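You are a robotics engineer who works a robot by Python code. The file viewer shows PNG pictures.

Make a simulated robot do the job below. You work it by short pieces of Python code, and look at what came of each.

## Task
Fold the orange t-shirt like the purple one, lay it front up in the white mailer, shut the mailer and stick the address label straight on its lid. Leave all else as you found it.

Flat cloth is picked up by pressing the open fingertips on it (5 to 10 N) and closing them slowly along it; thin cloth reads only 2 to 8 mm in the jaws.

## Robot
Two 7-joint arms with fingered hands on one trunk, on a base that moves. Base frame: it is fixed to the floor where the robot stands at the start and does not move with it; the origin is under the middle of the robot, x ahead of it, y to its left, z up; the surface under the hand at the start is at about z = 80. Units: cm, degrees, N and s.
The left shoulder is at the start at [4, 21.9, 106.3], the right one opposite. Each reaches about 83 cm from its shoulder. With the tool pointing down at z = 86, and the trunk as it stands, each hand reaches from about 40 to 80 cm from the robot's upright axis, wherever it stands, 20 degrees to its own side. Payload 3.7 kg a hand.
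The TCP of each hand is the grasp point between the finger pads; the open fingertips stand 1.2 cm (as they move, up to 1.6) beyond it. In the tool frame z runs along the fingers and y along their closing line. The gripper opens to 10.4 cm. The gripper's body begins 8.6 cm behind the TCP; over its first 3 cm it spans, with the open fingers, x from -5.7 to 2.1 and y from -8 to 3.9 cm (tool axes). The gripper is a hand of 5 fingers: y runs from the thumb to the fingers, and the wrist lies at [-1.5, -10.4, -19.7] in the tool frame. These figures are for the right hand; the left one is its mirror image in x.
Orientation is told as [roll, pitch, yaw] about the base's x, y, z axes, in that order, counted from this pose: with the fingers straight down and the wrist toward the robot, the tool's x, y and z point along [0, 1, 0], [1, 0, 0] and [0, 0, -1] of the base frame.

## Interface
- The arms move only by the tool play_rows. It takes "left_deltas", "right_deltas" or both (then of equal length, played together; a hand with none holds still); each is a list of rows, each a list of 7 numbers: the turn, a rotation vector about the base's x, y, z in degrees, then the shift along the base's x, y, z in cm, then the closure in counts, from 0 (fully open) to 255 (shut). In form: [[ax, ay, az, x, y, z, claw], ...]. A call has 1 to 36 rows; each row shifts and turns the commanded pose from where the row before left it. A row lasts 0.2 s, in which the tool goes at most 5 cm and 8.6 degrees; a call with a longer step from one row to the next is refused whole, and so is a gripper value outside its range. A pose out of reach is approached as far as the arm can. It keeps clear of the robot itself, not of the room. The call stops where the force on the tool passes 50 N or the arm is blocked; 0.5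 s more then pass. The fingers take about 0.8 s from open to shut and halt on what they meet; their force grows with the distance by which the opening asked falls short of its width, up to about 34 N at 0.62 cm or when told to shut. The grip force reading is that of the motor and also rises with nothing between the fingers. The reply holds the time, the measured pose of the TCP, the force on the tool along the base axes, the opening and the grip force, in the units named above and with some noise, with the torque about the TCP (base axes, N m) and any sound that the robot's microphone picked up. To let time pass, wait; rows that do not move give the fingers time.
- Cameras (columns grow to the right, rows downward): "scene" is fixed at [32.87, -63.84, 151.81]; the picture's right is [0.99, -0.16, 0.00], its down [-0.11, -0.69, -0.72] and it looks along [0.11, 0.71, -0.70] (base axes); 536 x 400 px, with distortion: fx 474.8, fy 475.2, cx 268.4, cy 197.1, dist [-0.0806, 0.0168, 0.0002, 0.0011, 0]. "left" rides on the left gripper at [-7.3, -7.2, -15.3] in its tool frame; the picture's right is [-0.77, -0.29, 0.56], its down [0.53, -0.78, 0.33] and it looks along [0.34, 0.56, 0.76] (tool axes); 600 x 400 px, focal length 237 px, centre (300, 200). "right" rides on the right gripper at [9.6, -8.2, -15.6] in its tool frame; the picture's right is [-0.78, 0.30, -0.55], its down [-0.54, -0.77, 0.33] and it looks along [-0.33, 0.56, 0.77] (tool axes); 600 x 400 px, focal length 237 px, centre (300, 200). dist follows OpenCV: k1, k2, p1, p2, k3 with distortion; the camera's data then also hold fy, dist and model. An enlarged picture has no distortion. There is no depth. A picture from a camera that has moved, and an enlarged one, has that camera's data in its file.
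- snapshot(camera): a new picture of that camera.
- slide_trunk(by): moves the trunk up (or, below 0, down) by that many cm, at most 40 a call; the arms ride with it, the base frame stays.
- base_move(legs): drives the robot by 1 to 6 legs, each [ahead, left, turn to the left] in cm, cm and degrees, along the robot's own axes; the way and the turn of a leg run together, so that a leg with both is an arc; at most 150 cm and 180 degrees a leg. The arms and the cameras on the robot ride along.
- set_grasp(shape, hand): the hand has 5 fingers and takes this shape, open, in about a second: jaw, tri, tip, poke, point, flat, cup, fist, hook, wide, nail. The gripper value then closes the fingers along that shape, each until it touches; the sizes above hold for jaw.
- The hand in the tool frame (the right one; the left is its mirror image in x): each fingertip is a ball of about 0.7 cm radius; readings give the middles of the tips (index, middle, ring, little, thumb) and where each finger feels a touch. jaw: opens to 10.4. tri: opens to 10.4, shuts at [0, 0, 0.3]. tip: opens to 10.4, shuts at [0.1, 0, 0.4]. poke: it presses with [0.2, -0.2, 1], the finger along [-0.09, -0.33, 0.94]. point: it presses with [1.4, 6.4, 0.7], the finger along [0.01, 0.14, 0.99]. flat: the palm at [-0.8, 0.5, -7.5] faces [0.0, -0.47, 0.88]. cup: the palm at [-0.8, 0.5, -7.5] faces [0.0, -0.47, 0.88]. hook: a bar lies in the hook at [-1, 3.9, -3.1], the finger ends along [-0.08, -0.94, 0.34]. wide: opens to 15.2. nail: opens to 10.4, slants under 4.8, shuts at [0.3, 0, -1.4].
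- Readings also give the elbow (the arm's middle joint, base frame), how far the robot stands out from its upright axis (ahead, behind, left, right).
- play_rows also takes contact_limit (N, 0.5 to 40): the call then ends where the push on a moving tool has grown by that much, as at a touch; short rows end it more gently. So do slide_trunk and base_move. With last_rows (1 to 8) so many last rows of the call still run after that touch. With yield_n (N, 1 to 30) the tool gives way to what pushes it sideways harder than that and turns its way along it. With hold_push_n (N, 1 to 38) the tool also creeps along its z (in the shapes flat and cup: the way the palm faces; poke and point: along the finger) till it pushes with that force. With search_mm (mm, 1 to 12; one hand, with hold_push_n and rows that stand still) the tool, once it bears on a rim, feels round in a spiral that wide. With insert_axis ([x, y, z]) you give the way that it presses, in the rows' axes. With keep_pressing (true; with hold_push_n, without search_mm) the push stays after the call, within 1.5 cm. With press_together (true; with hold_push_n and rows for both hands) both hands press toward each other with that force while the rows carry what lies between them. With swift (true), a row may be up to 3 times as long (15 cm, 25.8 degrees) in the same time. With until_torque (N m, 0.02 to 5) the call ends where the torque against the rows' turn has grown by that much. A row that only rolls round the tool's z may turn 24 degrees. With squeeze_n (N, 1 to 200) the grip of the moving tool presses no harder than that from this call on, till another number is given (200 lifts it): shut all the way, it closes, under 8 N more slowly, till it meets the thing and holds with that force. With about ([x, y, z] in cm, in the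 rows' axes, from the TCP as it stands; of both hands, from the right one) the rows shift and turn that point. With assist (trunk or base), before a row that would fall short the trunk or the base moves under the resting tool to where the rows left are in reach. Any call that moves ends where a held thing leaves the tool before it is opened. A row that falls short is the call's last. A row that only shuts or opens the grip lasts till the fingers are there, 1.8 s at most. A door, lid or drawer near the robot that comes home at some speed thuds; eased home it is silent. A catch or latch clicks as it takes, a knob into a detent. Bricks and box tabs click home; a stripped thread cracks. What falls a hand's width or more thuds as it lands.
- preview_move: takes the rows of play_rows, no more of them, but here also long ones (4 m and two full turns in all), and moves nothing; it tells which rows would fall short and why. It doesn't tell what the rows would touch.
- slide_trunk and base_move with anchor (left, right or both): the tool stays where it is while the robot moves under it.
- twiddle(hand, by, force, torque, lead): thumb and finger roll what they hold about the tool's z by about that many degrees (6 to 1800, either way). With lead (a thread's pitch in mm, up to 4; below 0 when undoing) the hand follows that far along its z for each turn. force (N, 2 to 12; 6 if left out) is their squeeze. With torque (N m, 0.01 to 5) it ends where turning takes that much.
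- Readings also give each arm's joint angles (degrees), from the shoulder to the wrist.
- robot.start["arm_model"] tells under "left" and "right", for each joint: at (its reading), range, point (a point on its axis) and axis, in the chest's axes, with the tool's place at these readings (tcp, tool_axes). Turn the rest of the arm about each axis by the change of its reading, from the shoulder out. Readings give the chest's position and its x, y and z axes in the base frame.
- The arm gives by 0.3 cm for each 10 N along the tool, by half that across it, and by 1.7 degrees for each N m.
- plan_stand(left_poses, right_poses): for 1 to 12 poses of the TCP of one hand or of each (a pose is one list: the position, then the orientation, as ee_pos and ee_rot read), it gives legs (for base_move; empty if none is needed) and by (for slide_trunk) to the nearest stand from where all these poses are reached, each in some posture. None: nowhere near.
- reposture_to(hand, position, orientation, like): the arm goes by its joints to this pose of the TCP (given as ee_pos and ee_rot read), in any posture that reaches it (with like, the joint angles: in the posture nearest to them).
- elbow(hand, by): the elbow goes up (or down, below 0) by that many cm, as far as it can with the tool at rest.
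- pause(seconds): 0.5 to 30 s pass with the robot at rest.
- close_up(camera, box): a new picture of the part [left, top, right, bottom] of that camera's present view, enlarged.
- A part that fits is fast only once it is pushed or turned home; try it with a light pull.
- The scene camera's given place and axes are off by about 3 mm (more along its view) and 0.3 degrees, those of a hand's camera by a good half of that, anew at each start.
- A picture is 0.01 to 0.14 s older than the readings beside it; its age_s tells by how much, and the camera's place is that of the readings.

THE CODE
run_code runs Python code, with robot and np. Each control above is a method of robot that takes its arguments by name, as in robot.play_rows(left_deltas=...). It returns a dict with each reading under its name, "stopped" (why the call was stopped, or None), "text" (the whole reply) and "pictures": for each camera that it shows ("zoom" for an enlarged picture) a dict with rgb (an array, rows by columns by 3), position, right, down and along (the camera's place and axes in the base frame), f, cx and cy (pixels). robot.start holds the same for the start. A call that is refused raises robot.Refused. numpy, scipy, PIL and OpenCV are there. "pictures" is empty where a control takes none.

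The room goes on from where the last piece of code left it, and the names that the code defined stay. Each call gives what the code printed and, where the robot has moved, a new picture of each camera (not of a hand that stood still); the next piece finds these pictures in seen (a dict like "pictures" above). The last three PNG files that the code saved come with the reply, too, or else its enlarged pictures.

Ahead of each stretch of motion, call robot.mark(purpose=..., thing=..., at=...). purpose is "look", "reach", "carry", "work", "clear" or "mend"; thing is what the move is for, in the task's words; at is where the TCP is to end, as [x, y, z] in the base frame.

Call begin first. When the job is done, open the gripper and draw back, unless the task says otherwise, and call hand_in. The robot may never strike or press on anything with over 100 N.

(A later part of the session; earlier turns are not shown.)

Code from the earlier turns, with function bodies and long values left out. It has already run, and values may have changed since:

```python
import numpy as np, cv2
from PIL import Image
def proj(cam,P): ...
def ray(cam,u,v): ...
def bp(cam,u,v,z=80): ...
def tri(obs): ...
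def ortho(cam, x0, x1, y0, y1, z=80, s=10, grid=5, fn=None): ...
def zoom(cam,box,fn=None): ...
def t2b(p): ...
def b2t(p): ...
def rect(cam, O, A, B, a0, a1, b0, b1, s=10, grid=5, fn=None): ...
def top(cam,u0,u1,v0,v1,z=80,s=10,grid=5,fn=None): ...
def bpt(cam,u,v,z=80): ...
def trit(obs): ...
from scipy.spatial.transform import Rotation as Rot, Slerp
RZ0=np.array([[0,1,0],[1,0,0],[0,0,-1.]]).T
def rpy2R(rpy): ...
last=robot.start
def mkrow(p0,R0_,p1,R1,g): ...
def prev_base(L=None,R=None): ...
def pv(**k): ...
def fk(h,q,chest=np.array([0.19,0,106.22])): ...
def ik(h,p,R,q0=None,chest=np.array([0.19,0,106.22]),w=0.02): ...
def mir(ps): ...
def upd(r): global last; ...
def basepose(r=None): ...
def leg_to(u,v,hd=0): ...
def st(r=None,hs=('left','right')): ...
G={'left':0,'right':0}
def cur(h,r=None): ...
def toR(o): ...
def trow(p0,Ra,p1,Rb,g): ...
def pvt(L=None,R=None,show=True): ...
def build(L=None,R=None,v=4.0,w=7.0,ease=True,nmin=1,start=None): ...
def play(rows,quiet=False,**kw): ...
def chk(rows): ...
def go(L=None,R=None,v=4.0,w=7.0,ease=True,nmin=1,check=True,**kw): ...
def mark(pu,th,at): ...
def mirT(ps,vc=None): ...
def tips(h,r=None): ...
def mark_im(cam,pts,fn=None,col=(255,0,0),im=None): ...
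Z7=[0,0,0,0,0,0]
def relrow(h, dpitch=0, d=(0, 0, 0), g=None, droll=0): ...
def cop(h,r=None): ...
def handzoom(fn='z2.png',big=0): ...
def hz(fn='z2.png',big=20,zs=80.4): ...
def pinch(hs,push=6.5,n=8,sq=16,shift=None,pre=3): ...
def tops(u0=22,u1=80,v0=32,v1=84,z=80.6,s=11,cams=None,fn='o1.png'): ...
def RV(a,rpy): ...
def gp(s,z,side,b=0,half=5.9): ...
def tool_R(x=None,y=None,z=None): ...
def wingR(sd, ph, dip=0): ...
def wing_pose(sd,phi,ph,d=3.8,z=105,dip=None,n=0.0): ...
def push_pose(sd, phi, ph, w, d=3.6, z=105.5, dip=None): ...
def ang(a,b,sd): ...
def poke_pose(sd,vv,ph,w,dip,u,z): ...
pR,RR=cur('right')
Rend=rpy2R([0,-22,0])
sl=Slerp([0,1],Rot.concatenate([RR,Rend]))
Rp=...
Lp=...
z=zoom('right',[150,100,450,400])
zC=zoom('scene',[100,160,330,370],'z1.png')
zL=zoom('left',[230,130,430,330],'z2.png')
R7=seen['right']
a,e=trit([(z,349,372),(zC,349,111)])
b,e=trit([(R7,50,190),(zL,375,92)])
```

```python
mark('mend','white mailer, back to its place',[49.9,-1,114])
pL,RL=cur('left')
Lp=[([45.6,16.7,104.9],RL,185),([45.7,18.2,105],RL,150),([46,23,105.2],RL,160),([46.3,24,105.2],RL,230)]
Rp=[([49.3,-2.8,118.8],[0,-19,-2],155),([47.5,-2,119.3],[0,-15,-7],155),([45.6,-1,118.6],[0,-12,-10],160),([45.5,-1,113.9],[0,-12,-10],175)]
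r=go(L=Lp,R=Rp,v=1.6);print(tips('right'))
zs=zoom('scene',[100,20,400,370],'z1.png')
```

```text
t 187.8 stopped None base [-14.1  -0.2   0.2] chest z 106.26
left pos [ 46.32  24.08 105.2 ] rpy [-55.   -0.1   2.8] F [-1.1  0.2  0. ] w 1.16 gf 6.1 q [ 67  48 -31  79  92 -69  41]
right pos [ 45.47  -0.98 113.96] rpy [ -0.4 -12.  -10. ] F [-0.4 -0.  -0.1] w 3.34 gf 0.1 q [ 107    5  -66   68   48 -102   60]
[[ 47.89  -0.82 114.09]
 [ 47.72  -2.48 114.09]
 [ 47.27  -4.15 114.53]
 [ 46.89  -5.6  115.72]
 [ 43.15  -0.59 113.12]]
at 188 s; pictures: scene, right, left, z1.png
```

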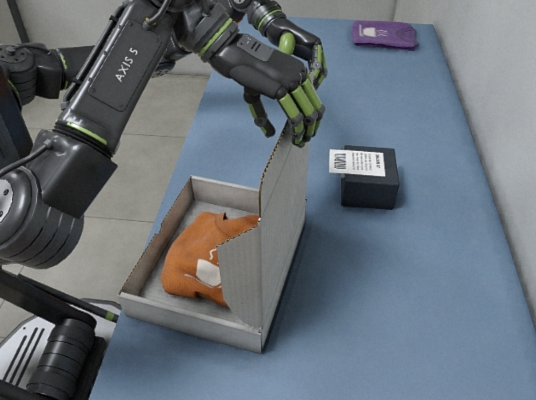

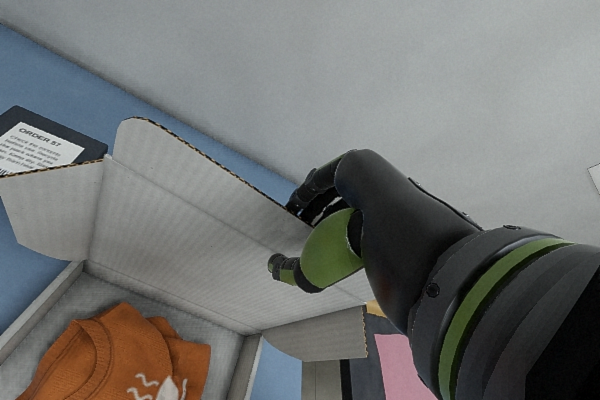

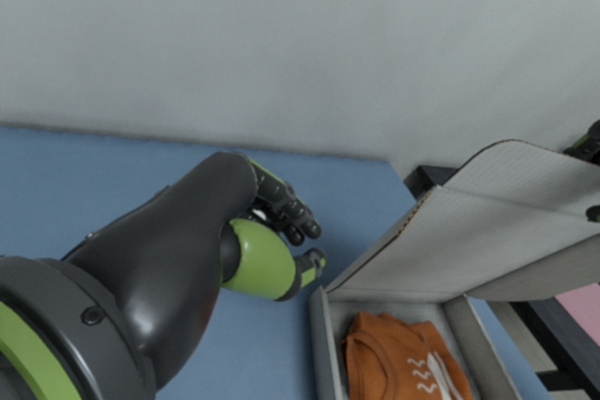

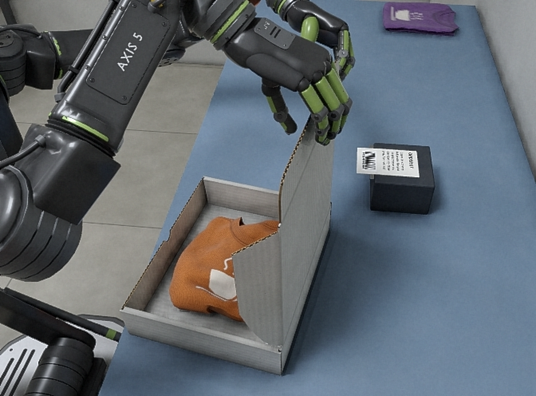

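```python
r=play({'right_deltas':[Z7+[205],Z7+[235],Z7+[255]]},squeeze_n=14)
r=go(R=[([46.3,-0.9,114.3],[0,-10,-8]),([49.2,-0.6,114.3],[0,-8,-1]),([50.2,-0.5,113.95],[0,-8,1])],v=1.0,w=3)
zC=zoom('scene',[100,160,330,370],'z1.png');top(zC,14,56,-22,30,z=86.2,s=14,fn='o1.png');
```

```text
t 190.1 stopped None base [-14.1  -0.2   0.2] chest z 106.26
right pos [ 45.45  -0.95 113.96] rpy [ -0.5 -11.9  -9.9] F [-0.6  0.2 -0.3] w 0.17 gf 13.6 q [ 107    5  -66   68   49 -102   60]
  > right_touch: [[0.62, 0.12, 0.18], [-1.17, 0.06, 0.19], [-2.77, 0.21, -0.06], [-4.22, 0.38, -1.28], [-0.01, -0.17, 0.28]]
t 192.0 stopped None base [-14.1  -0.2   0.2] chest z 106.26
right pos [ 50.21  -0.51 114.05] rpy [ 0.3 -8.2  0.7] F [-0.4  0.4 -0.6] w 0.08 gf 13.9 q [108   1 -62  50  53 -90  42]
  > right_touch: [[0.68, 0.34, 0.3], [-1.0, -0.04, 0.16], [-2.56, -0.23, -0.11], -, [-0.04, 0.01, 0.26]]
at 192 s; pictures: scene, right, z1.png, o1.png
```

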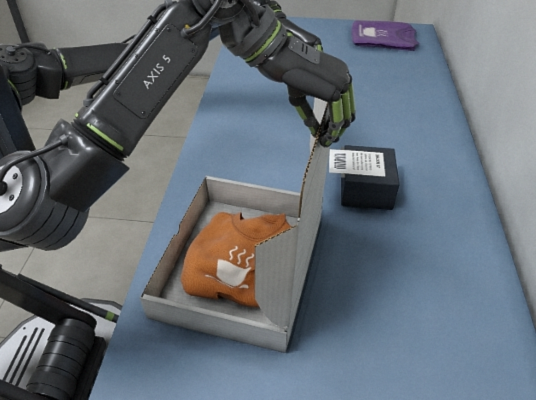

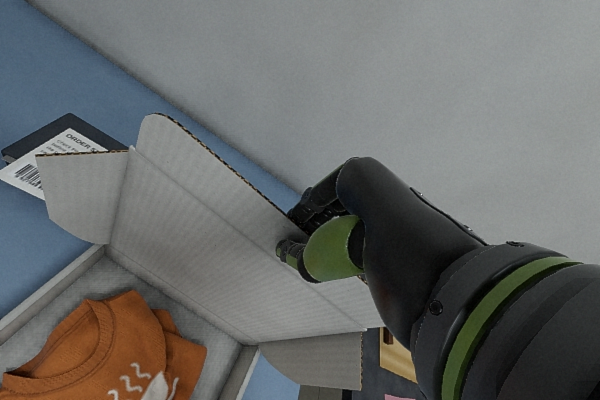

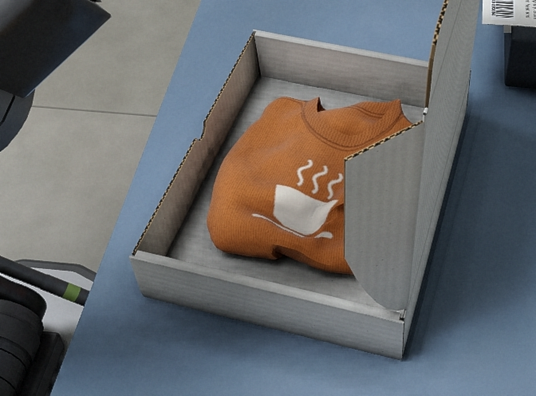

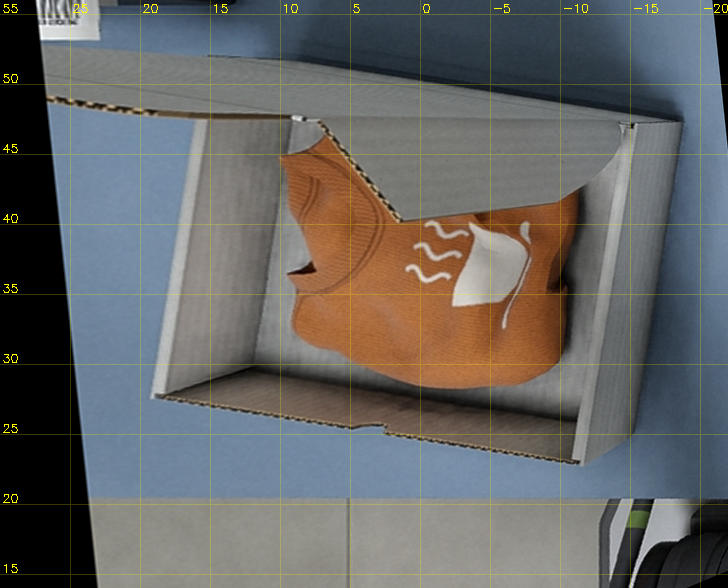

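```python
PSI=-8.9;HC=np.array([49.5,0.03,86.0])
def RB(): return Rot.from_euler('z',PSI,degrees=True)
def bx(p): return np.array([HC[0],HC[1],0])+RB().apply(np.array(p,float))   # box frame (u from hinge, v from middle, z) -> table
def xb(p): return RB().inv().apply(np.array(p,float)-np.array([HC[0],HC[1],0]))
print(xb(cur('right')[0]))
mark('work','white mailer front flap, crease',bx([-3,-0.4,110]))
def flap_pinch(phi,pit,cu=0.5,d=3.75):
    p=np.radians(phi);return bx([cu-d*np.sin(p),-0.4,110.2+d*np.cos(p)]),RB()*rpy2R([0,pit,0])
def flap_push(phi,pit,w,cu=0.4,d=3.5):
    p=np.radians(phi);R_=RB()*rpy2R([0,pit,0]);M=R_.as_matrix()@RZ0
    F=bx([cu-d*np.sin(p)+0.85*np.cos(p),-0.4,110.2+d*np.cos(p)+0.85*np.sin(p)])
    return F-M@np.array([0,w/2+0.75,0.35]),R_,round(255*(1-w/10.4))
r=go(R=[flap_pinch(12,-20),flap_pinch(30,-36),flap_pinch(50,-52),flap_pinch(70,-65)],w=5,squeeze_n=8)
print(b2t(last['right_elbow']))
zC=zoom('scene',[100,60,350,370],'z1.png')
```

```text
[  0.78  -0.42 114.05]
t 195.2 stopped None base [-14.1  -0.2   0.2] chest z 106.24
right pos [ 46.11   0.25 111.95] rpy [ -0.4 -65.1  -7.9] F [-4.4  3.6  9.5] w 0.36 gf 8.1 q [ 98  13 -91 102  -4 -96  89]
  > right_touch: [[0.81, 1.66, -1.62], [-1.02, 0.17, 0.15], [-2.72, 0.09, -0.25], [-4.23, 0.51, -1.48], [-0.17, -0.18, 0.32]]
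[ 20.94 -27.39 110.8 ]
at 195 s; pictures: scene, right, z1.png
```

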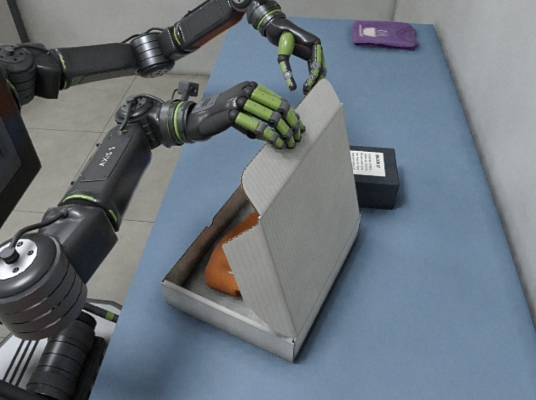

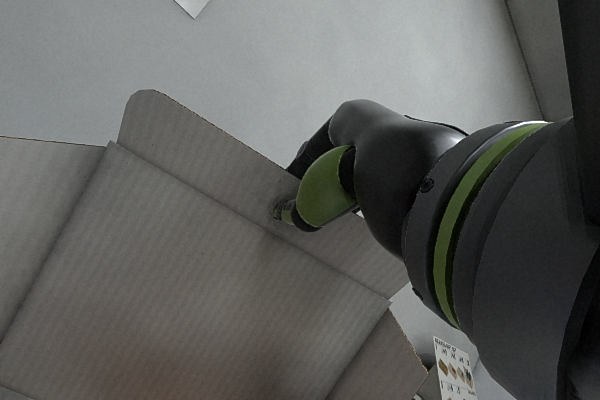

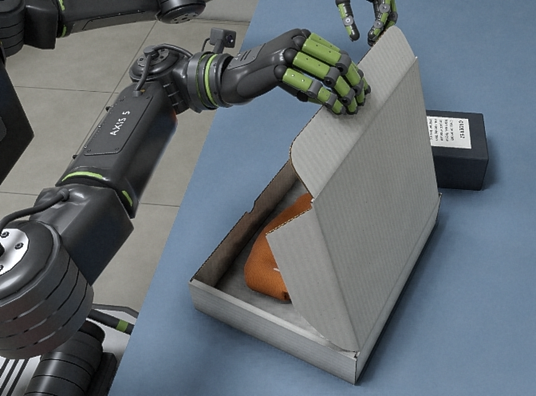

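```python
zC=zoom('scene',[140,180,400,375],'z1.png');zD=zoom('scene',[210,65,410,250],'z2.png')
top(zC,18,72,-24,36,z=86.2,s=12,fn='o1.png');print(tips('left'),tips('right'))
```

```text
[[ 47.41  23.48 105.5 ]
 [ 47.51  24.57 104.2 ]
 [ 47.49  25.71 103.05]
 [ 47.45  27.53 102.42]
 [ 44.9   23.75 105.09]] [[ 47.02   0.67 112.77]
 [ 46.6   -0.86 112.49]
 [ 45.88  -2.42 112.45]
 [ 44.72  -3.83 113.29]
 [ 45.98   0.14 111.29]]
at 195 s; pictures: z1.png, z2.png, o1.png
```

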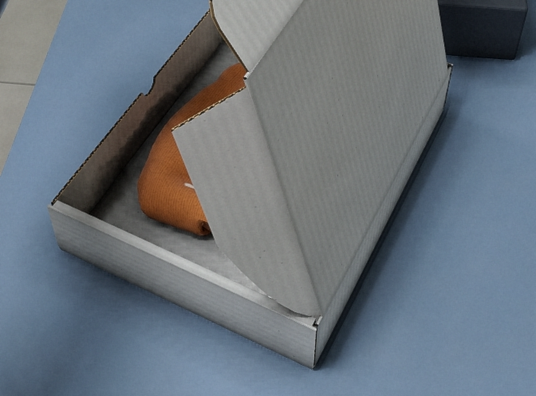

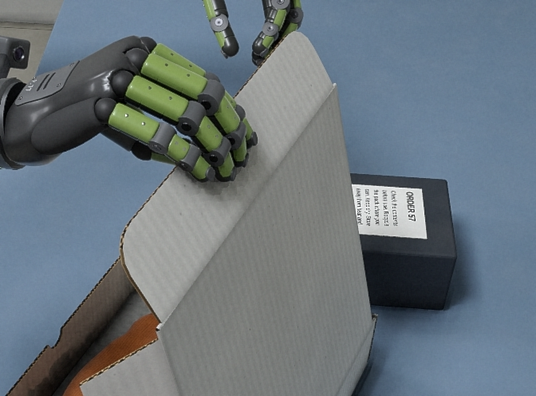

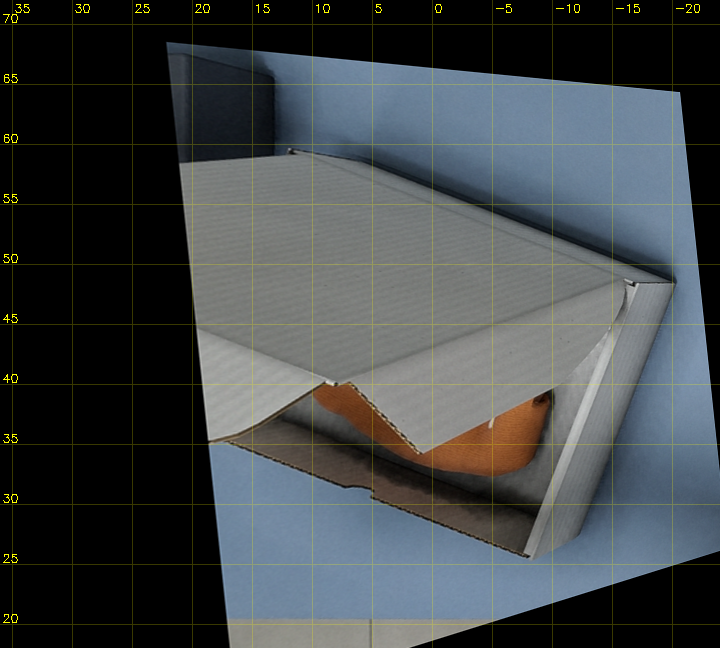

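```python
PSI=-21.0;HC=np.array([53.95,-2.55,86.0])
print(xb(cur('right')[0]))
mark('mend','white mailer, back to its place',[31,15,84.6])
Rw=lambda yaw: rpy2R([0,0,yaw])
pL,RL=cur('left');sl=Slerp([0,1],Rot.concatenate([RL,Rw(-108)]))
Lp=[([43,24.5,100],sl(0.45),190),(bx([-19,15.6,92]),sl(0.95),165),(bx([-19,15.1,88.5]),Rw(-108),165)]
r=go(L=Lp,v=3.2);print(b2t(last['left_elbow']),[xb(t) for t in tips('left')])
z=zoom('left',[180,110,460,350]);a=mark_im(z,tips('left'));a=mark_im(z,[bx([u_,15.05,86.2]) for u_ in(-24.5,-22,-19,-16,-13)],col=(0,0,255),im=a,fn='z2.png')
```

```text
[ -8.33  -0.2  111.95]
t 199.6 stopped None base [-14.1  -0.2   0.2] chest z 106.28
left pos [41.68 18.34 88.5 ] rpy [   0.4    0.2 -107.9] F [ 0.4 -0.3 -0.4] w 3.51 gf 0.0 q [  75   24  -46   52   92 -106  -81]
  > right_touch: [[0.9, 1.49, -1.67], [-1.11, 0.1, 0.14], [-2.68, 0.09, -0.15], [-4.24, 0.4, -1.45], [-0.1, -0.23, 0.35]]
[ 18.59  33.59 100.  ] [array([-19.38,  12.6 ,  88.07]), array([-17.79,  12.69,  88.16]), array([-16.04,  12.83,  88.45]), array([-14.64,  12.5 ,  89.78]), array([-19.07,  17.77,  88.26])]
at 200 s; pictures: scene, left, z2.png
```

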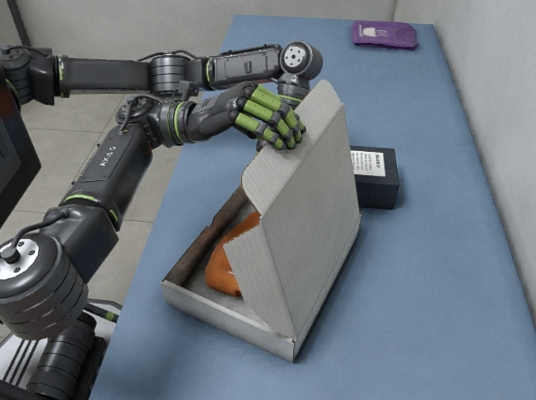

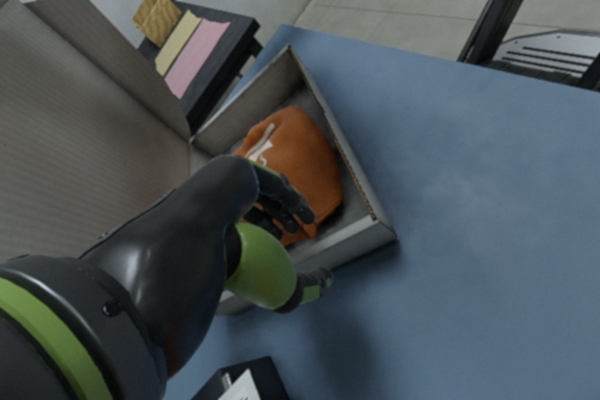

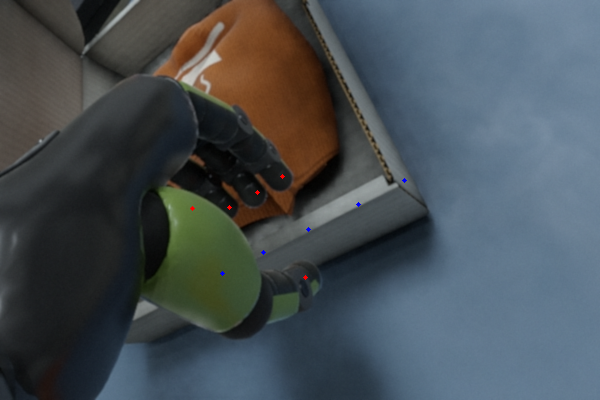

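```python
r=go(L=[(bx([-19,14.85,84.8]),Rw(-110),185)],v=1.5)
r=play({'left_deltas':[Z7+[215],Z7+[240],Z7+[255]]},squeeze_n=12)
Lp=[];Rp=[]
for f in (0.33,0.66,1.0):
    PSI=-21*(1-f);HC=np.array([53.95+(50.0-53.95)*f,-2.55+(0.0+2.55)*f,86])
    Lp.append((bx([-19,14.85,84.8]),Rw(-110+21*f)))
    Rp.append(([46.15+0.15*f,0.25-0.45*f,111.9-0.2*f],rpy2R([0,-65,-8*(1-f)])))
r=go(L=Lp,R=Rp,v=1.5,w=4,squeeze_n=10)
zC=zoom('scene',[130,160,400,375],'z1.png');top(zC,18,60,-24,26,z=86.2,s=12,fn='o1.png');
```

```text
t 201.5 stopped None base [-14.1  -0.2   0.2] chest z 106.28
left pos [41.56 18.18 84.79] rpy [  -0.    -0.2 -109.8] F [ 0.1 -0.5 -0.8] w 2.85 gf 0.2 q [  72   24  -46   50   91 -105  -85]
  > right_touch: [[0.85, 1.55, -1.68], [-0.93, 0.21, 0.2], [-2.69, 0.13, -0.18], [-4.25, 0.55, -1.56], [-0.13, -0.17, 0.39]]
t 203.6 stopped None base [-14.1  -0.2   0.2] chest z 106.28
left pos [41.58 18.07 84.74] rpy [  -0.1   -0.2 -110.1] F [ 0.5 -3.  -0.3] w 1.2 gf 11.9 q [  72   24  -46   50   91 -105  -85]
  > left_touch: [[-0.61, 0.54, 0.31], [1.2, 0.59, 0.28], [2.79, 0.56, 0.02], [4.28, 0.62, -1.19], [0.04, -0.4, 0.09]]
  > right_touch: [[0.85, 1.49, -1.76], [-0.94, 0.14, 0.23], [-2.67, 0.14, -0.28], [-4.17, 0.35, -1.45], [-0.03, -0.25, 0.36]]
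t 205.9 stopped None base [-14.1  -0.2   0.2] chest z 106.3
left pos [31.18 14.87 84.87] rpy [  0.2  -0.2 -89. ] F [ 5.6 -1.3 -0.3] w 0.78 gf 9.9 q [ 54  41 -41  99  92 -88 -43]
right pos [ 46.24  -0.24 111.95] rpy [ -0.5 -65.3   1.2] F [-3.8  2.  11.5] w 0.17 gf 10.2 q [ 98  20 -91 107  -4 -86  91]
  > left_touch: [[-0.65, 0.52, 0.41], [1.22, 0.51, 0.25], [2.79, 0.61, 0.03], [4.32, 0.72, -1.11], [0.06, -0.47, 0.17]]
  > right_touch: [[0.51, 0.34, 0.23], [-1.09, 0.35, 0.22], [-2.82, 0.43, -0.14], [-4.37, 0.76, -1.35], [-0.04, 0.04, 0.45]]
at 206 s; pictures: scene, right, left, z1.png, o1.png
```

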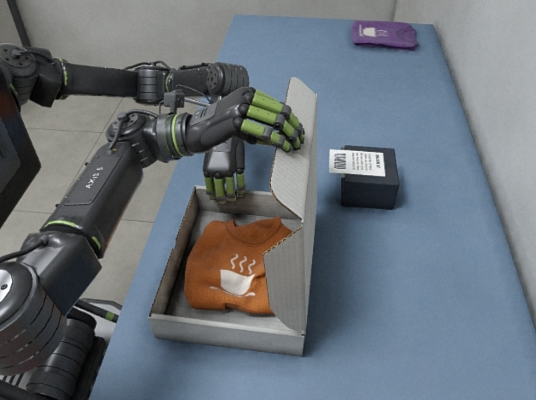

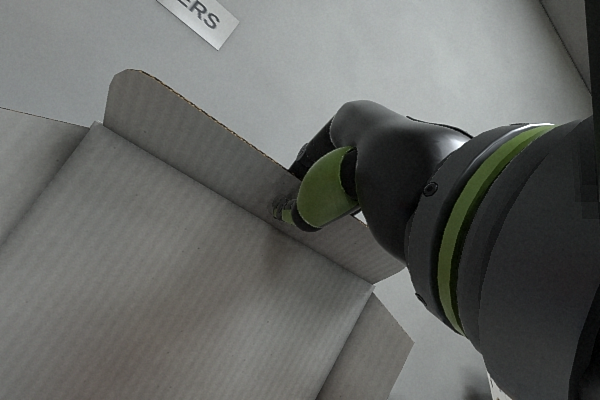

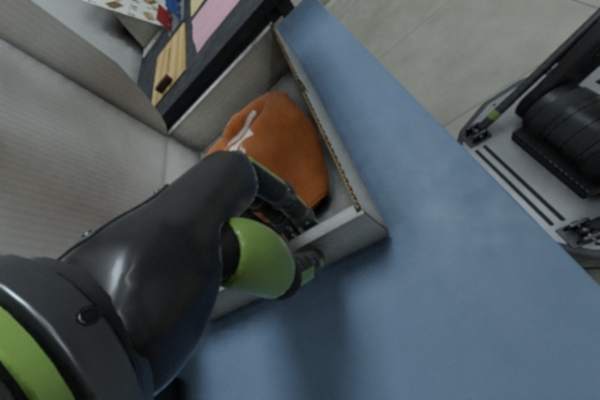

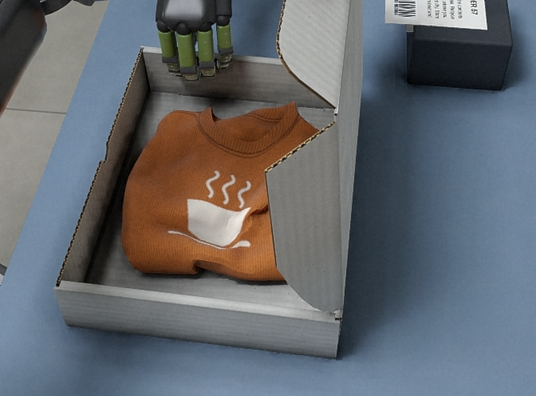

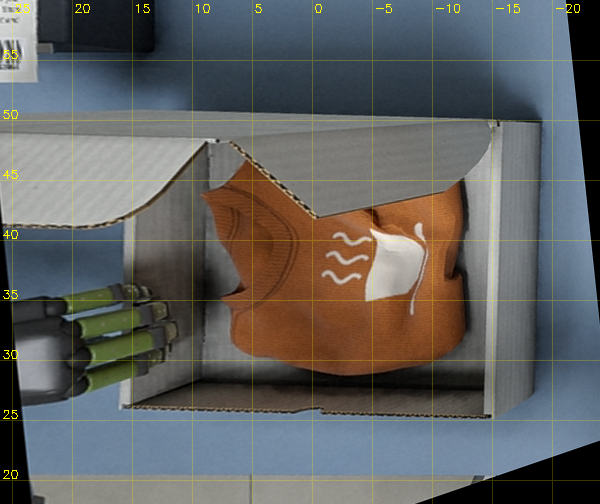

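```python
PSI=-1.3;HC=np.array([50.05,-0.2,86])
mark('work','white mailer front flap, crease',[45.3,-0.2,106.7])
r=go(R=[flap_pinch(68,-70,cu=-1.0,d=3.0),flap_pinch(88,-76,cu=-0.8,d=3.0)],v=0.6,w=3,squeeze_n=8)
print(tips('right'))
r=go(R=[flap_push(92,-76,1.2,cu=-0.8,d=2.9),flap_push(105,-74,2.6,cu=-0.75,d=3.0),flap_push(120,-72,3.2,cu=-0.7,d=3.2),flap_push(133,-72,3.2,cu=-0.7,d=3.4)],v=0.6)
print(tips('right'),b2t(last['right_elbow']))
zC=zoom('scene',[230,60,370,300],'z1.png')
```

```text
t 207.6 stopped None base [-14.1  -0.2   0.2] chest z 106.3
right pos [ 46.25  -0.33 110.24] rpy [  0.7 -76.5  -2.2] F [-3.4  6.6  9.5] w 0.02 gf 7.9 q [ 94  18 -97 105 -22 -91  97]
  > left_touch: [[-0.46, 0.47, 0.37], [1.16, 0.55, 0.42], [2.82, 0.54, -0.04], [4.33, 0.67, -1.03], [0.02, -0.46, 0.25]]
  > right_touch: [[0.55, 0.23, 0.5], [-1.17, 0.41, 0.55], [-2.78, 0.31, 0.14], -, [0.01, -0.01, 0.16]]
[[ 46.85   0.2  110.9 ]
 [ 46.86  -1.59 110.88]
 [ 46.29  -3.07 111.1 ]
 [ 45.26  -4.5  111.65]
 [ 46.23  -0.34 109.57]]
t 210.5 stopped None base [-14.1  -0.2   0.2] chest z 106.26
right pos [ 45.57  -0.7  105.6 ] rpy [ -0.9 -71.2  -1.3] F [-1.6  2.7 -1.6] w 3.12 gf 0.1 q [ 92  19 -99 107 -19 -94  98]
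  > left_touch: [[-0.59, 0.47, 0.36], [1.15, 0.56, 0.45], [2.76, 0.47, 0.2], [4.29, 0.59, -1.08], [-0.09, -0.48, 0.23]]
[[ 46.72  -0.15 107.64]
 [ 46.65  -1.88 107.66]
 [ 46.28  -3.36 107.86]
 [ 45.09  -4.94 108.42]
 [ 45.09  -0.69 103.26]] [ 20.63 -30.39 106.81]
at 211 s; pictures: scene, right, z1.png
```

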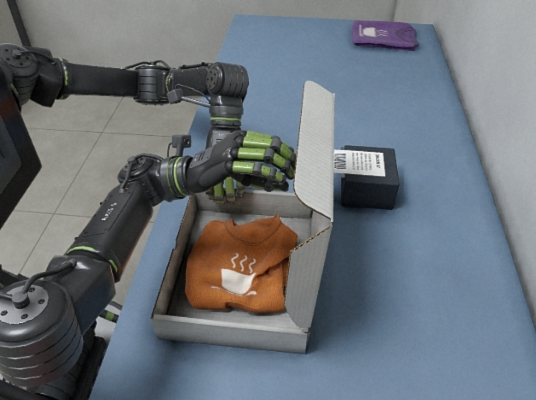

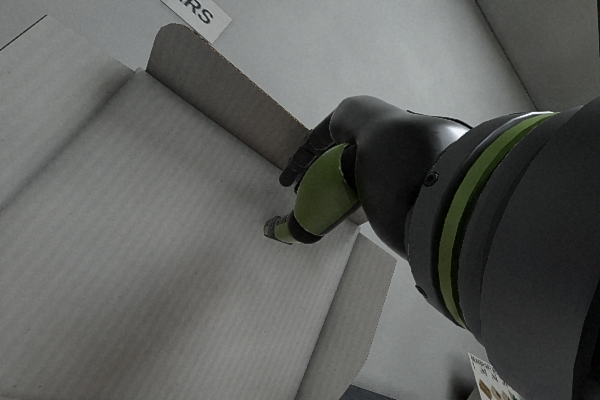

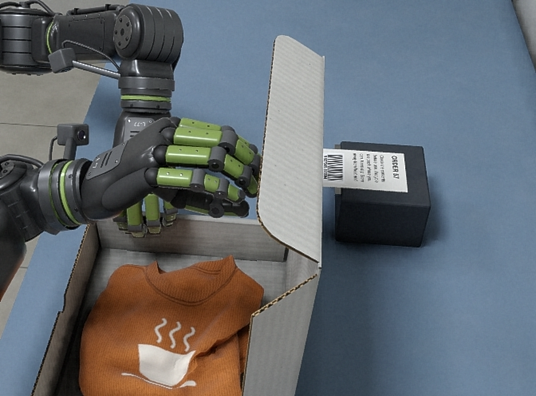

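```python
R8=seen['right']
c,e=trit([(zC,320,267),(R8,361,226)]);print('crease R',c,e)
cl,e=trit([(zC,325,55),(R8,138,69)]);print('crease L',cl,e)
# flap tip line: intersect the two view planes
def plane(cam,a,b):
    n=np.cross(ray(cam,*a),ray(cam,*b));n/=np.linalg.norm(n);return b2t(n),b2t(n)@b2t(cam['position'])
n1,d1=plane(zC,(273,48),(258,205));n2,d2=plane(R8,(185,26),(300,122))
tip=np.linalg.solve(np.array([n1,n2,[0,1,0]]),[d1,d2,0]);cm=(c+cl)/2;print('tip',tip,'crease',cm,np.linalg.norm(tip-cm))
lean=np.degrees(np.arctan2(cm[0]-50.3,cm[2]-86));fa=np.degrees(np.arctan2(-(tip-cm)[0],(tip-cm)[2]));print('lean back',lean,'flap',fa+lean)
zC2=zoom('scene',[130,160,400,375]);print(bpt(zC2,60,290,86.2),bpt(zC2,340,327,86.2))
Image.fromarray(zC2['rgb']).save('z1.png')
```

```text
crease R [ 51.96 -13.65 110.09] [0.1 0.1]
crease L [ 52.21  14.99 110.12] [0.1 0.1]
tip [ 47.06   0.   113.09] crease [ 52.08   0.67 110.1 ] 5.886157268631436
lean back 4.2298639546912575 flap 63.49648787490921
[ 25.73 -15.26  86.2 ] [ 49.98 -16.24  86.2 ]
at 211 s; pictures: z1.png
```

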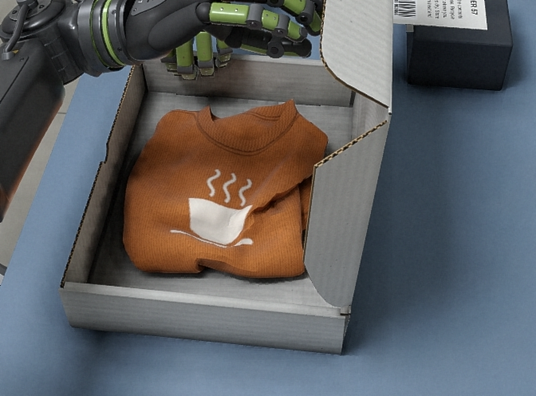

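```python
top(zC2,18,60,-24,26,z=86.2,s=14,fn='o1.png')
mark('reach','white mailer lid wings',[48.5,-24,104])
r=go(L=[([31.2,14.9,84.9],None,215),([31.2,14.9,85.3],None,175)],v=0.5,nmin=3,ease=False)
pL,RL=cur('left');pR,RR=cur('right')
RLe=wingR(1,0,28);RRe=wingR(-1,0,28)
sL=Slerp([0,1],Rot.concatenate([RL,RLe]));sR=Slerp([0,1],Rot.concatenate([RR,RRe]))
Lp=[([31.2,15.2,90],sL(0.05),175),([36,22,97],sL(0.45),175),([43,25.5,102.5],sL(0.85),175),([47,26,104],RLe,175)]
Rp=[([41,-2,105.3],sR(0.05),175),([36.5,-13,105],sR(0.45),175),([41,-23.5,104.3],sR(0.85),175),([47,-25.5,104],RRe,175)]
r=go(L=Lp,R=Rp);print(b2t(last['right_elbow']),b2t(last['left_elbow']))
for h in('left','right'):
    r=upd(robot.set_grasp(shape='poke',hand=h));G[h]=0;print(h,r[h+'_fingertips'],r[h+'_gripper_width'])
st()
```

```text
t 211.6 stopped None base [-14.1  -0.2   0.2] chest z 106.28
left pos [31.25 14.89 85.19] rpy [ -0.1  -0.3 -88.9] F [ 0.1 -0.2 -0.3] w 2.93 gf 0.1 q [ 55  41 -41  99  92 -89 -42]
t 216.1 stopped None base [-14.1  -0.2   0.2] chest z 106.24
left pos [ 46.92  26.   104.01] rpy [-62.    0.2  -0.2] F [-1.2  0.5 -0.4] w 3.36 gf 0.1 q [ 64  47 -27  71 100 -69  31]
right pos [ 46.95 -25.56 103.95] rpy [62.3  0.1 -0.1] F [ 0.7  1.  -1.7] w 3.17 gf 0.0 q [ 88  59 -76  73 132 -49  22]
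[  7.87 -48.41 106.3 ] [10.56 44.16 98.  ]
left [[-0.35, 0.47, 0.42], [0.93, -0.37, -4.37], [2.53, -0.69, -4.94], [3.82, -0.8, -5.73], [-0.9, 0.11, -3.9]] 0.0
right [[0.19, 0.65, 0.54], [-0.91, -0.3, -4.46], [-2.53, -0.6, -5.31], [-3.77, -0.84, -5.56], [0.94, -0.01, -3.76]] 0.0
t 219.3 stopped None base [-14.1  -0.2   0.2] chest z 106.24
left pos [ 46.91  26.   104.  ] rpy [-62.    0.2  -0.3] F [-0.8  0.7 -0.6] w 0.0 gf 0.1 q [ 64  47 -27  71 100 -69  31]
right pos [ 46.94 -25.57 103.96] rpy [62.2  0.1 -0.2] F [ 0.2  0.5 -1.7] w 0.0 gf 0.1 q [ 88  59 -76  73 132 -49  22]
at 219 s; pictures: scene, right, left, o1.png
```

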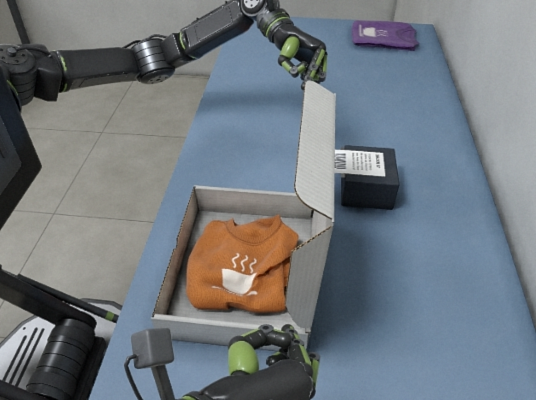

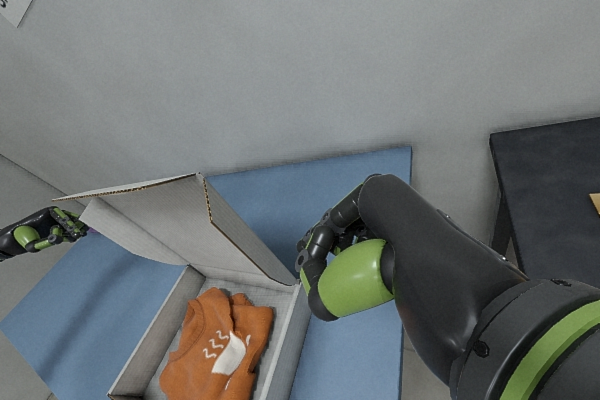

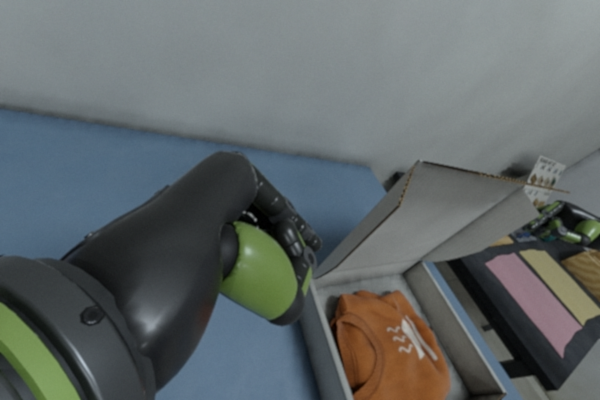

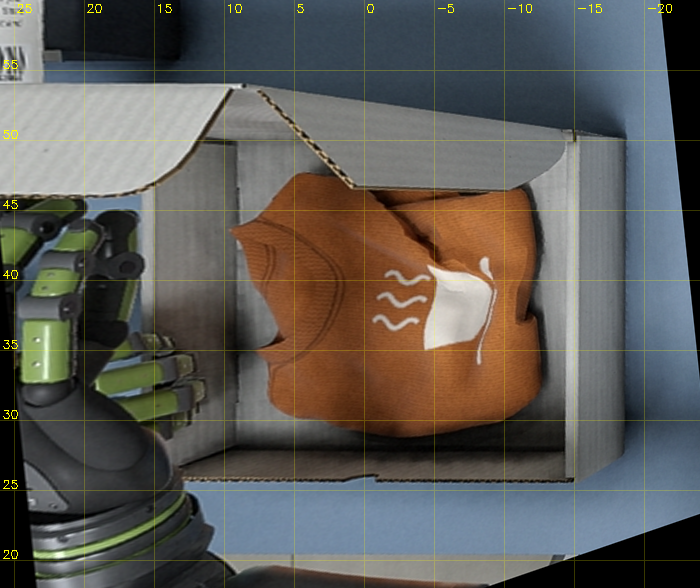

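```python
zR=zoom('right',[165,155,325,305]);zL=zoom('left',[290,140,450,290])
def ov(z,sd):
    pts=[[52.1,0.5+sd*14.4,110.1],[50.35,0.35+sd*14.4,86.1],[25.7,0.35+sd*15.5,86.2]]
    return mark_im(z,tips('left' if sd>0 else 'right')[:1],im=mark_im(z,pts,col=(0,0,255)))
Image.fromarray(np.hstack([ov(zL,1),ov(zR,-1)])).save('z2.png')
zS=zoom('scene',[270,190,370,345],'z1.png')
```

```text
at 219 s; pictures: z2.png, z1.png
```

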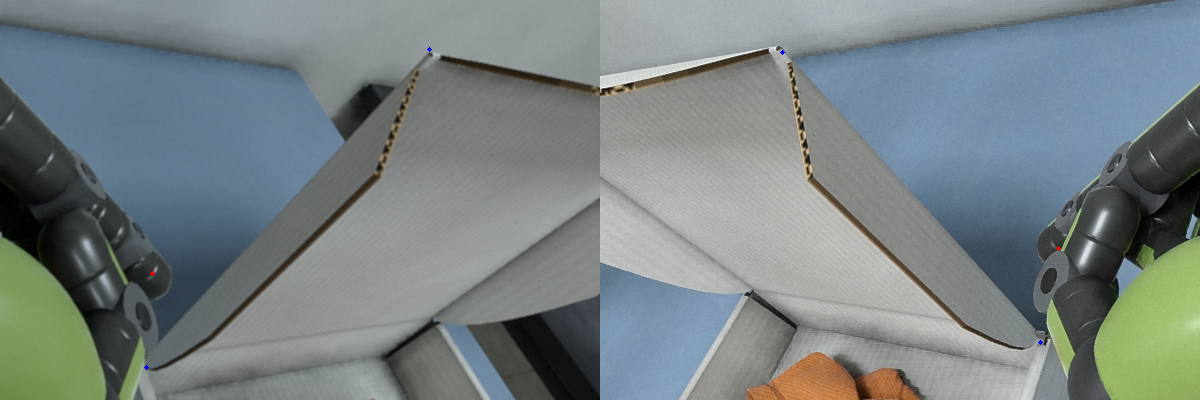

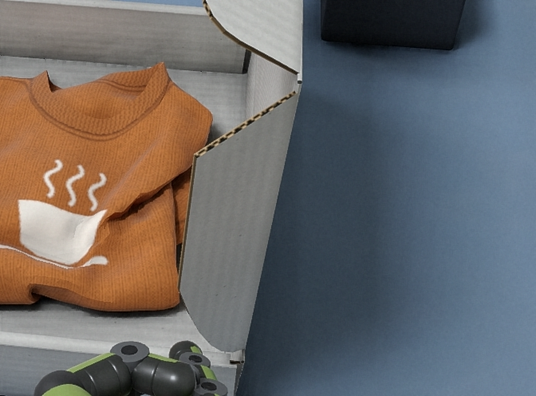

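```python
a,e=trit([(zR,190,64),(zS,295,93)]);b,e2=trit([(zR,210,178),(zS,195,156)]);print('R',a,b,e,e2,ang(a,b,-1))
a=bpt(zL,416,70,109.3);b=bpt(zL,379,174,107.85);print('L',a,b,ang(a,b,1))
PSI=0;HC=np.array([50.35,0.4,86.05])
def lid_pt(th,r,d,v):
    t=np.radians(th)
    return bx([-r*np.cos(t)-d*np.sin(t),v,HC[2]+r*np.sin(t)-d*np.cos(t)])
PK={'left':np.array([-0.35,0.47,0.42]),'right':np.array([0.19,0.65,0.54])}
def poke_at(h,P,R_): return np.array(P)-R_.as_matrix()@RZ0@PK[h],R_,0
def wing_tip(sd,th,phi,r=19.0,d=3.4,n=0.65):
    p=np.radians(phi)
    return lid_pt(th,r,d*np.sin(p)-n*np.cos(p),sd*(14.35+d*np.cos(p)+n*np.sin(p)))
def wp(sd,th,phi,ph=0,dip=28,**k): return poke_at('left' if sd>0 else 'right',wing_tip(sd,th,phi,**k),wingR(sd,ph,dip))
for sd in(1,-1): print([np.round(wing_tip(sd,94,f),1) for f in(30,50,75,96)],np.round(wing_tip(sd,20,96),1))
seq=lambda sd:[wp(sd,94,30),wp(sd,94,60),wp(sd,92,96),wp(sd,70,96,5),wp(sd,45,96,10),wp(sd,20,96,10,35)]
pvt(L=seq(1),R=seq(-1))
```

```text
R [ 51.84 -14.17 109.66] [ 47.37 -17.34 108.23] [0.01 0.01] [0.01 0.01] 54.673837774722855
L [ 51.82  14.95 109.3 ] [ 48.    18.61 107.85] 46.23894677381771
[array([ 50.5,  18. , 105.1]), array([ 49.5,  17.4, 105.2]), array([ 48.6,  16.3, 105.2]), array([ 48.2,  15. , 105.2])] [31.3 15.  89.3]
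[array([ 50.5, -17.2, 105.1]), array([ 49.5, -16.6, 105.2]), array([ 48.6, -15.5, 105.2]), array([ 48.2, -14.2, 105.2])] [ 31.3 -14.2  89.3]
every row is in reach
--
at 219 s; pictures: scene
```

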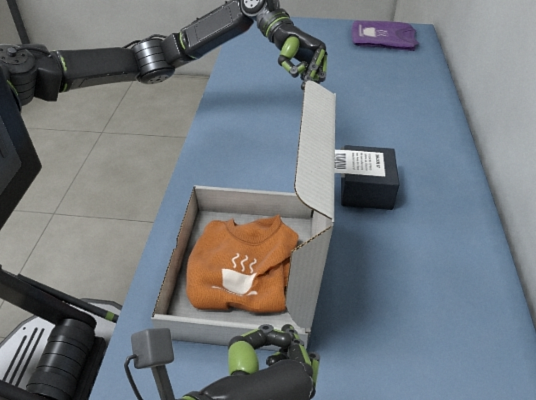

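```python
st()
```

```text
t 219.3 stopped None base [-14.1  -0.2   0.2] chest z 106.24
left pos [ 46.91  26.   104.  ] rpy [-62.    0.2  -0.3] F [-0.8  0.7 -0.6] w 0.0 gf 0.1 q [ 64  47 -27  71 100 -69  31]
right pos [ 46.94 -25.57 103.96] rpy [62.2  0.1 -0.2] F [ 0.2  0.5 -1.7] w 0.0 gf 0.1 q [ 88  59 -76  73 132 -49  22]
at 219 s; pictures: none, as the robot has not moved
```

```python
S={c:robot.snapshot(camera=c)['pictures'][c] for c in('scene','left','right')}
Image.fromarray(cv2.resize(S['scene']['rgb'],None,fx=2,fy=2,interpolation=cv2.INTER_CUBIC)).save('a.png')
Image.fromarray(np.vstack([S['left']['rgb'],S['right']['rgb']])).save('b.png')
print(PK,HC,PSI)
print(tips('left'),tips('right'))
print(last['text'])
```

```text
{'left': array([-0.35,  0.47,  0.42]), 'right': array([0.19, 0.65, 0.54])} [50.35  0.4  86.05] 0
[[ 47.03  25.62 104.04]
 [ 46.64  30.51 105.46]
 [ 46.23  31.98 104.39]
 [ 46.16  33.15 103.46]
 [ 46.65  29.34 106.51]] [[ 47.59 -25.01 103.88]
 [ 46.63 -29.94 105.24]
 [ 46.32 -31.45 104.2 ]
 [ 46.08 -32.25 103.22]
 [ 46.93 -28.46 106.55]]
clock: 219.3
left_ee_pos: [52.06, 12.88, 104.0]
left_ee_rot: [-62.0, 0.2, -15.4]
left_force: [-0.6, 0.9, -0.6]
left_torque: [-0.14, -0.06, 0.06]
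left_gripper_width: 0.0
left_grasp_force: 0.1
left_shape: poke
left_fingertips: [[-0.21, 0.12, 0.31], [0.83, -0.3, -4.67], [2.46, -0.71, -5.46], [3.84, -0.78, -6.06], [-0.65, -0.28, -4.13]]
left_joint angles: [63.8, 46.7, -27.1, 70.8, 100.0, -69.2, 30.9]
left_elbow: [21.8, 39.91, 97.99]
right_ee_pos: [38.66, -36.92, 103.96]
right_ee_rot: [62.2, 0.1, -15.3]
right_force: [0.3, 0.4, -1.7]
right_torque: [0.15, -0.14, 0.0]
right_gripper_width: 0.0
right_grasp_force: 0.1
right_shape: poke
right_fingertips: [[0.19, 0.65, 0.54], [-0.91, -0.3, -4.46], [-2.53, -0.6, -5.31], [-3.77, -0.84, -5.56], [0.94, -0.01, -3.76]]
right_joint angles: [88.4, 59.3, -76.2, 73.1, 132.2, -48.6, 22.3]
right_elbow: [-5.01, -48.79, 106.3]
trunk travel left (down, up): [-30.0, 17.1]
robot x, y, heading: [-13.68, 3.5, -14.9]
stands out: [65.0, 40.0, 52.0, 55.0]
chest position: [-13.51, 3.36, 106.24]
chest axes: [[0.9662, -0.2576, -0.0021], [0.2576, 0.9662, 0.0001], [0.002, -0.0007, 1.0]]
at 219 s; pictures: a.png, b.png
```

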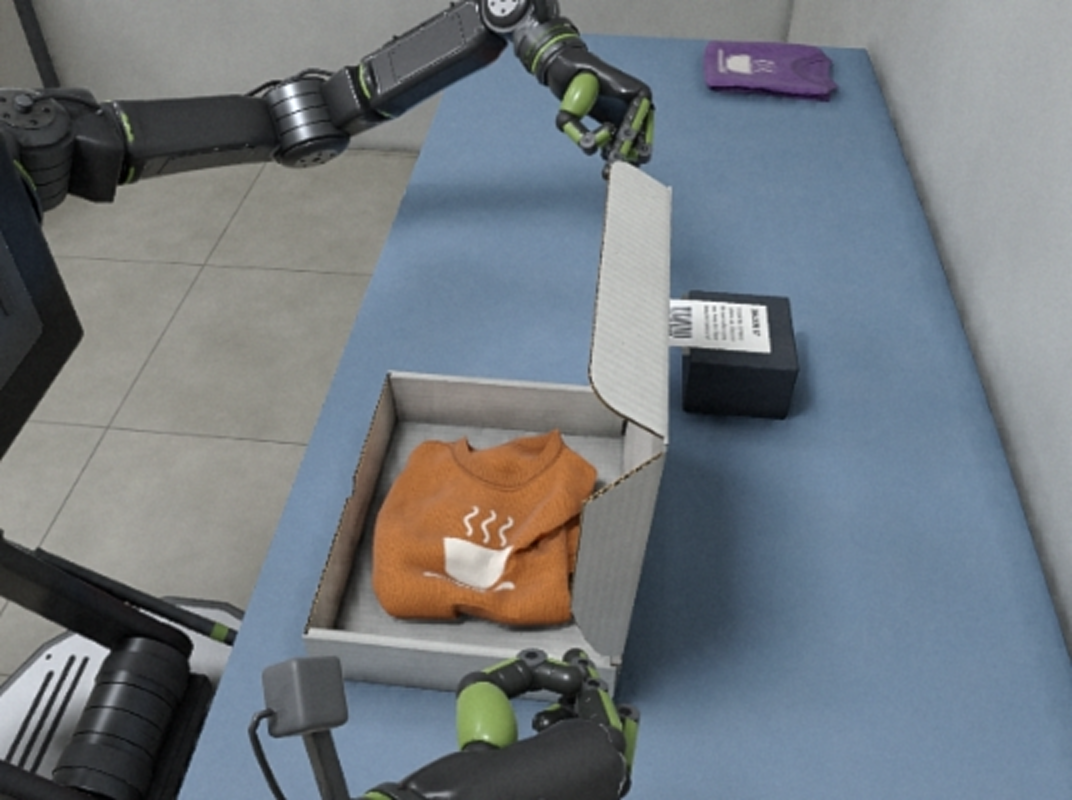

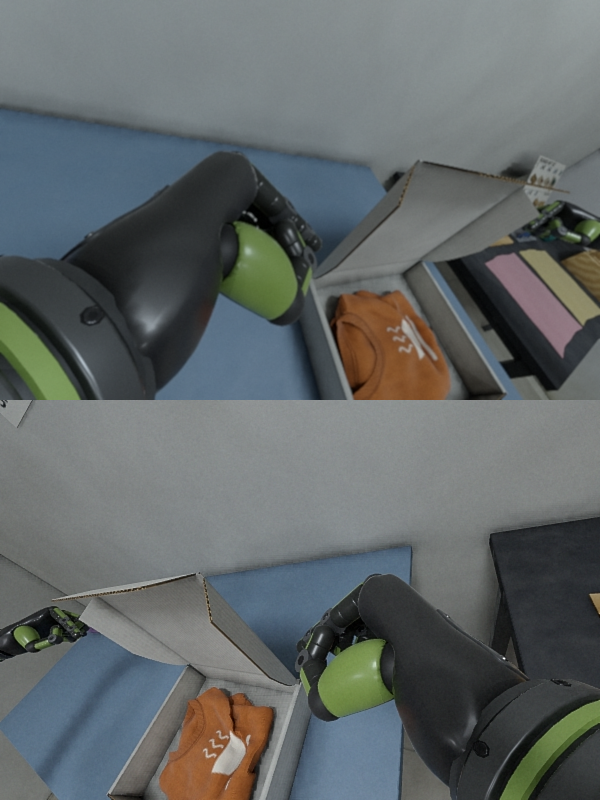

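```python
z=zoom('scene',[250,60,400,360])
def wingpts(sd,th,phi):
    p=np.radians(phi);P=[]
    for r in np.linspace(0,24.2,9):
        P.append(lid_pt(th,r,0,sd*14.35))
    for r in np.linspace(3,22,7):
        P.append(lid_pt(th,r,5.4*np.sin(p),sd*(14.35+5.4*np.cos(p))))
    return P
im=mark_im(z,wingpts(1,94,46)+wingpts(-1,94,55))
im=mark_im(z,[wing_tip(-1,94,55),wing_tip(1,94,46)],col=(0,0,255),im=im)
Image.fromarray(im).save('a.png')
ims=[]
for c,box in (('left',[280,130,600,343]),('right',[30,130,350,343])):
    z=zoom(c,box)
    im=mark_im(z,wingpts(1,94,46)+wingpts(-1,94,55))
    im=mark_im(z,[wing_tip(-1,94,55),wing_tip(1,94,46)],col=(0,0,255),im=im)
    ims.append(im)
Image.fromarray(np.vstack(ims)).save('b.png')
for sd in(1,-1):
    for a in [(94,30),(94,60),(92,96),(70,96),(45,96),(20,96)]: print(sd,a,wing_tip(sd,*a).round(1))
```

```text
1 (94, 30) [ 50.5  18.  105.1]
1 (94, 60) [ 49.1  17.  105.2]
1 (92, 96) [ 47.6  15.  105.2]
1 (70, 96) [ 40.6  15.  102.7]
1 (45, 96) [34.5 15.  97. ]
1 (20, 96) [31.3 15.  89.3]
-1 (94, 30) [ 50.5 -17.2 105.1]
-1 (94, 60) [ 49.1 -16.2 105.2]
-1 (92, 96) [ 47.6 -14.2 105.2]
-1 (70, 96) [ 40.6 -14.2 102.7]
-1 (45, 96) [ 34.5 -14.2  97. ]
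-1 (20, 96) [ 31.3 -14.2  89.3]
at 219 s; pictures: a.png, b.png
```

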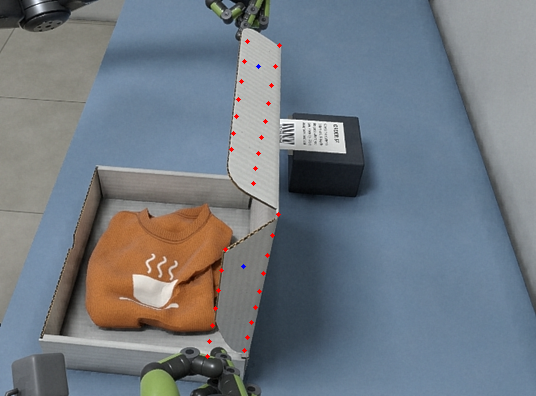

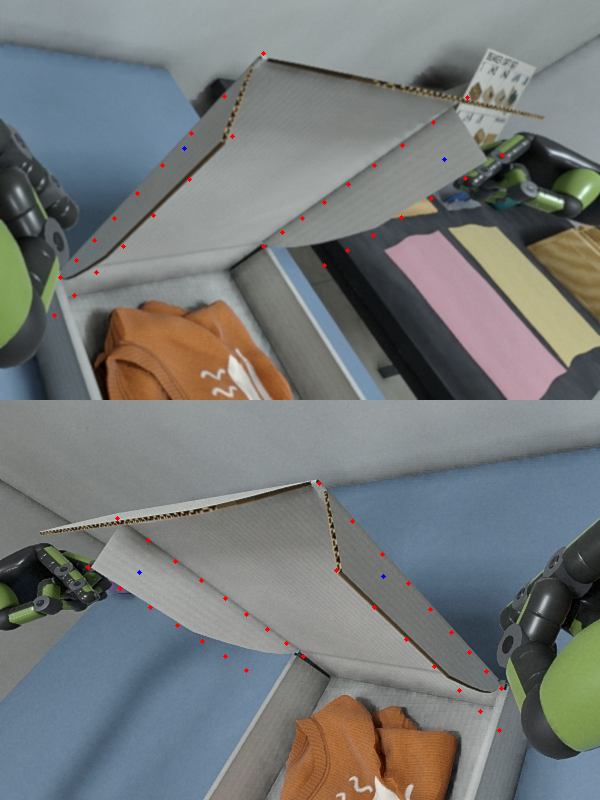

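```python
def seq1(sd):
    h='left' if sd>0 else 'right'
    return [poke_at(h,[50.0,0.4+sd*21,105.0],wingR(sd,0,28)),wp(sd,94,38),wp(sd,94,60),wp(sd,93,80),wp(sd,91,96,r=18.9)]
F0={h:b2t(last[h+'_force']) for h in('left','right')}
mark('work','mailer lid wings',seq1(1)[-1][0])
r=go(L=seq1(1),R=seq1(-1),v=1.3)
r=play({h+'_deltas':[Z7+[0]]*2 for h in('left','right')},quiet=True)
for h in F0: print(h,(b2t(last[h+'_force'])-F0[h]).round(1),tips(h)[0])
st()
```

```text
t 222.2 stopped None base [-14.1  -0.2   0.2] chest z 106.29
left pos [ 46.83  15.71 104.99] rpy [-61.9   0.1   0. ] F [-1.1  3.6  0.5] w 0.0 gf 0.0 q [ 65  42 -34  83  90 -61  47]
right pos [ 46.66 -14.95 105.17] rpy [61.8 -0.1  0.2] F [ 0.8 -2.5 -1.4] w 0.0 gf 0.1 q [ 94  54 -84  84 121 -37  41]
  > left_touch: [[-0.6, 0.31, 1.16], -, -, -, -]
  > right_touch: [[0.53, 0.29, 1.13], -, -, -, -]
left [-0.3  3.4  1.2] [ 46.87  15.35 105.03]
right [ 0.7 -3.4  0.4] [ 46.61 -14.47 105.2 ]
t 222.8 stopped None base [-14.1  -0.2   0.2] chest z 106.28
left pos [ 46.82  15.71 104.99] rpy [-61.9   0.2   0. ] F [-1.1  4.2  0.6] w 0.0 gf 0.0 q [ 65  42 -34  83  90 -61  47]
right pos [ 46.64 -14.96 105.16] rpy [61.8  0.   0.2] F [ 0.9 -3.  -1.3] w 0.0 gf 0.0 q [ 94  54 -84  84 121 -37  41]
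  > left_touch: [[-0.52, 0.33, 1.09], -, -, -, -]
  > right_touch: [[0.55, 0.26, 1.07], -, -, -, -]
at 223 s; pictures: scene, right, left
```

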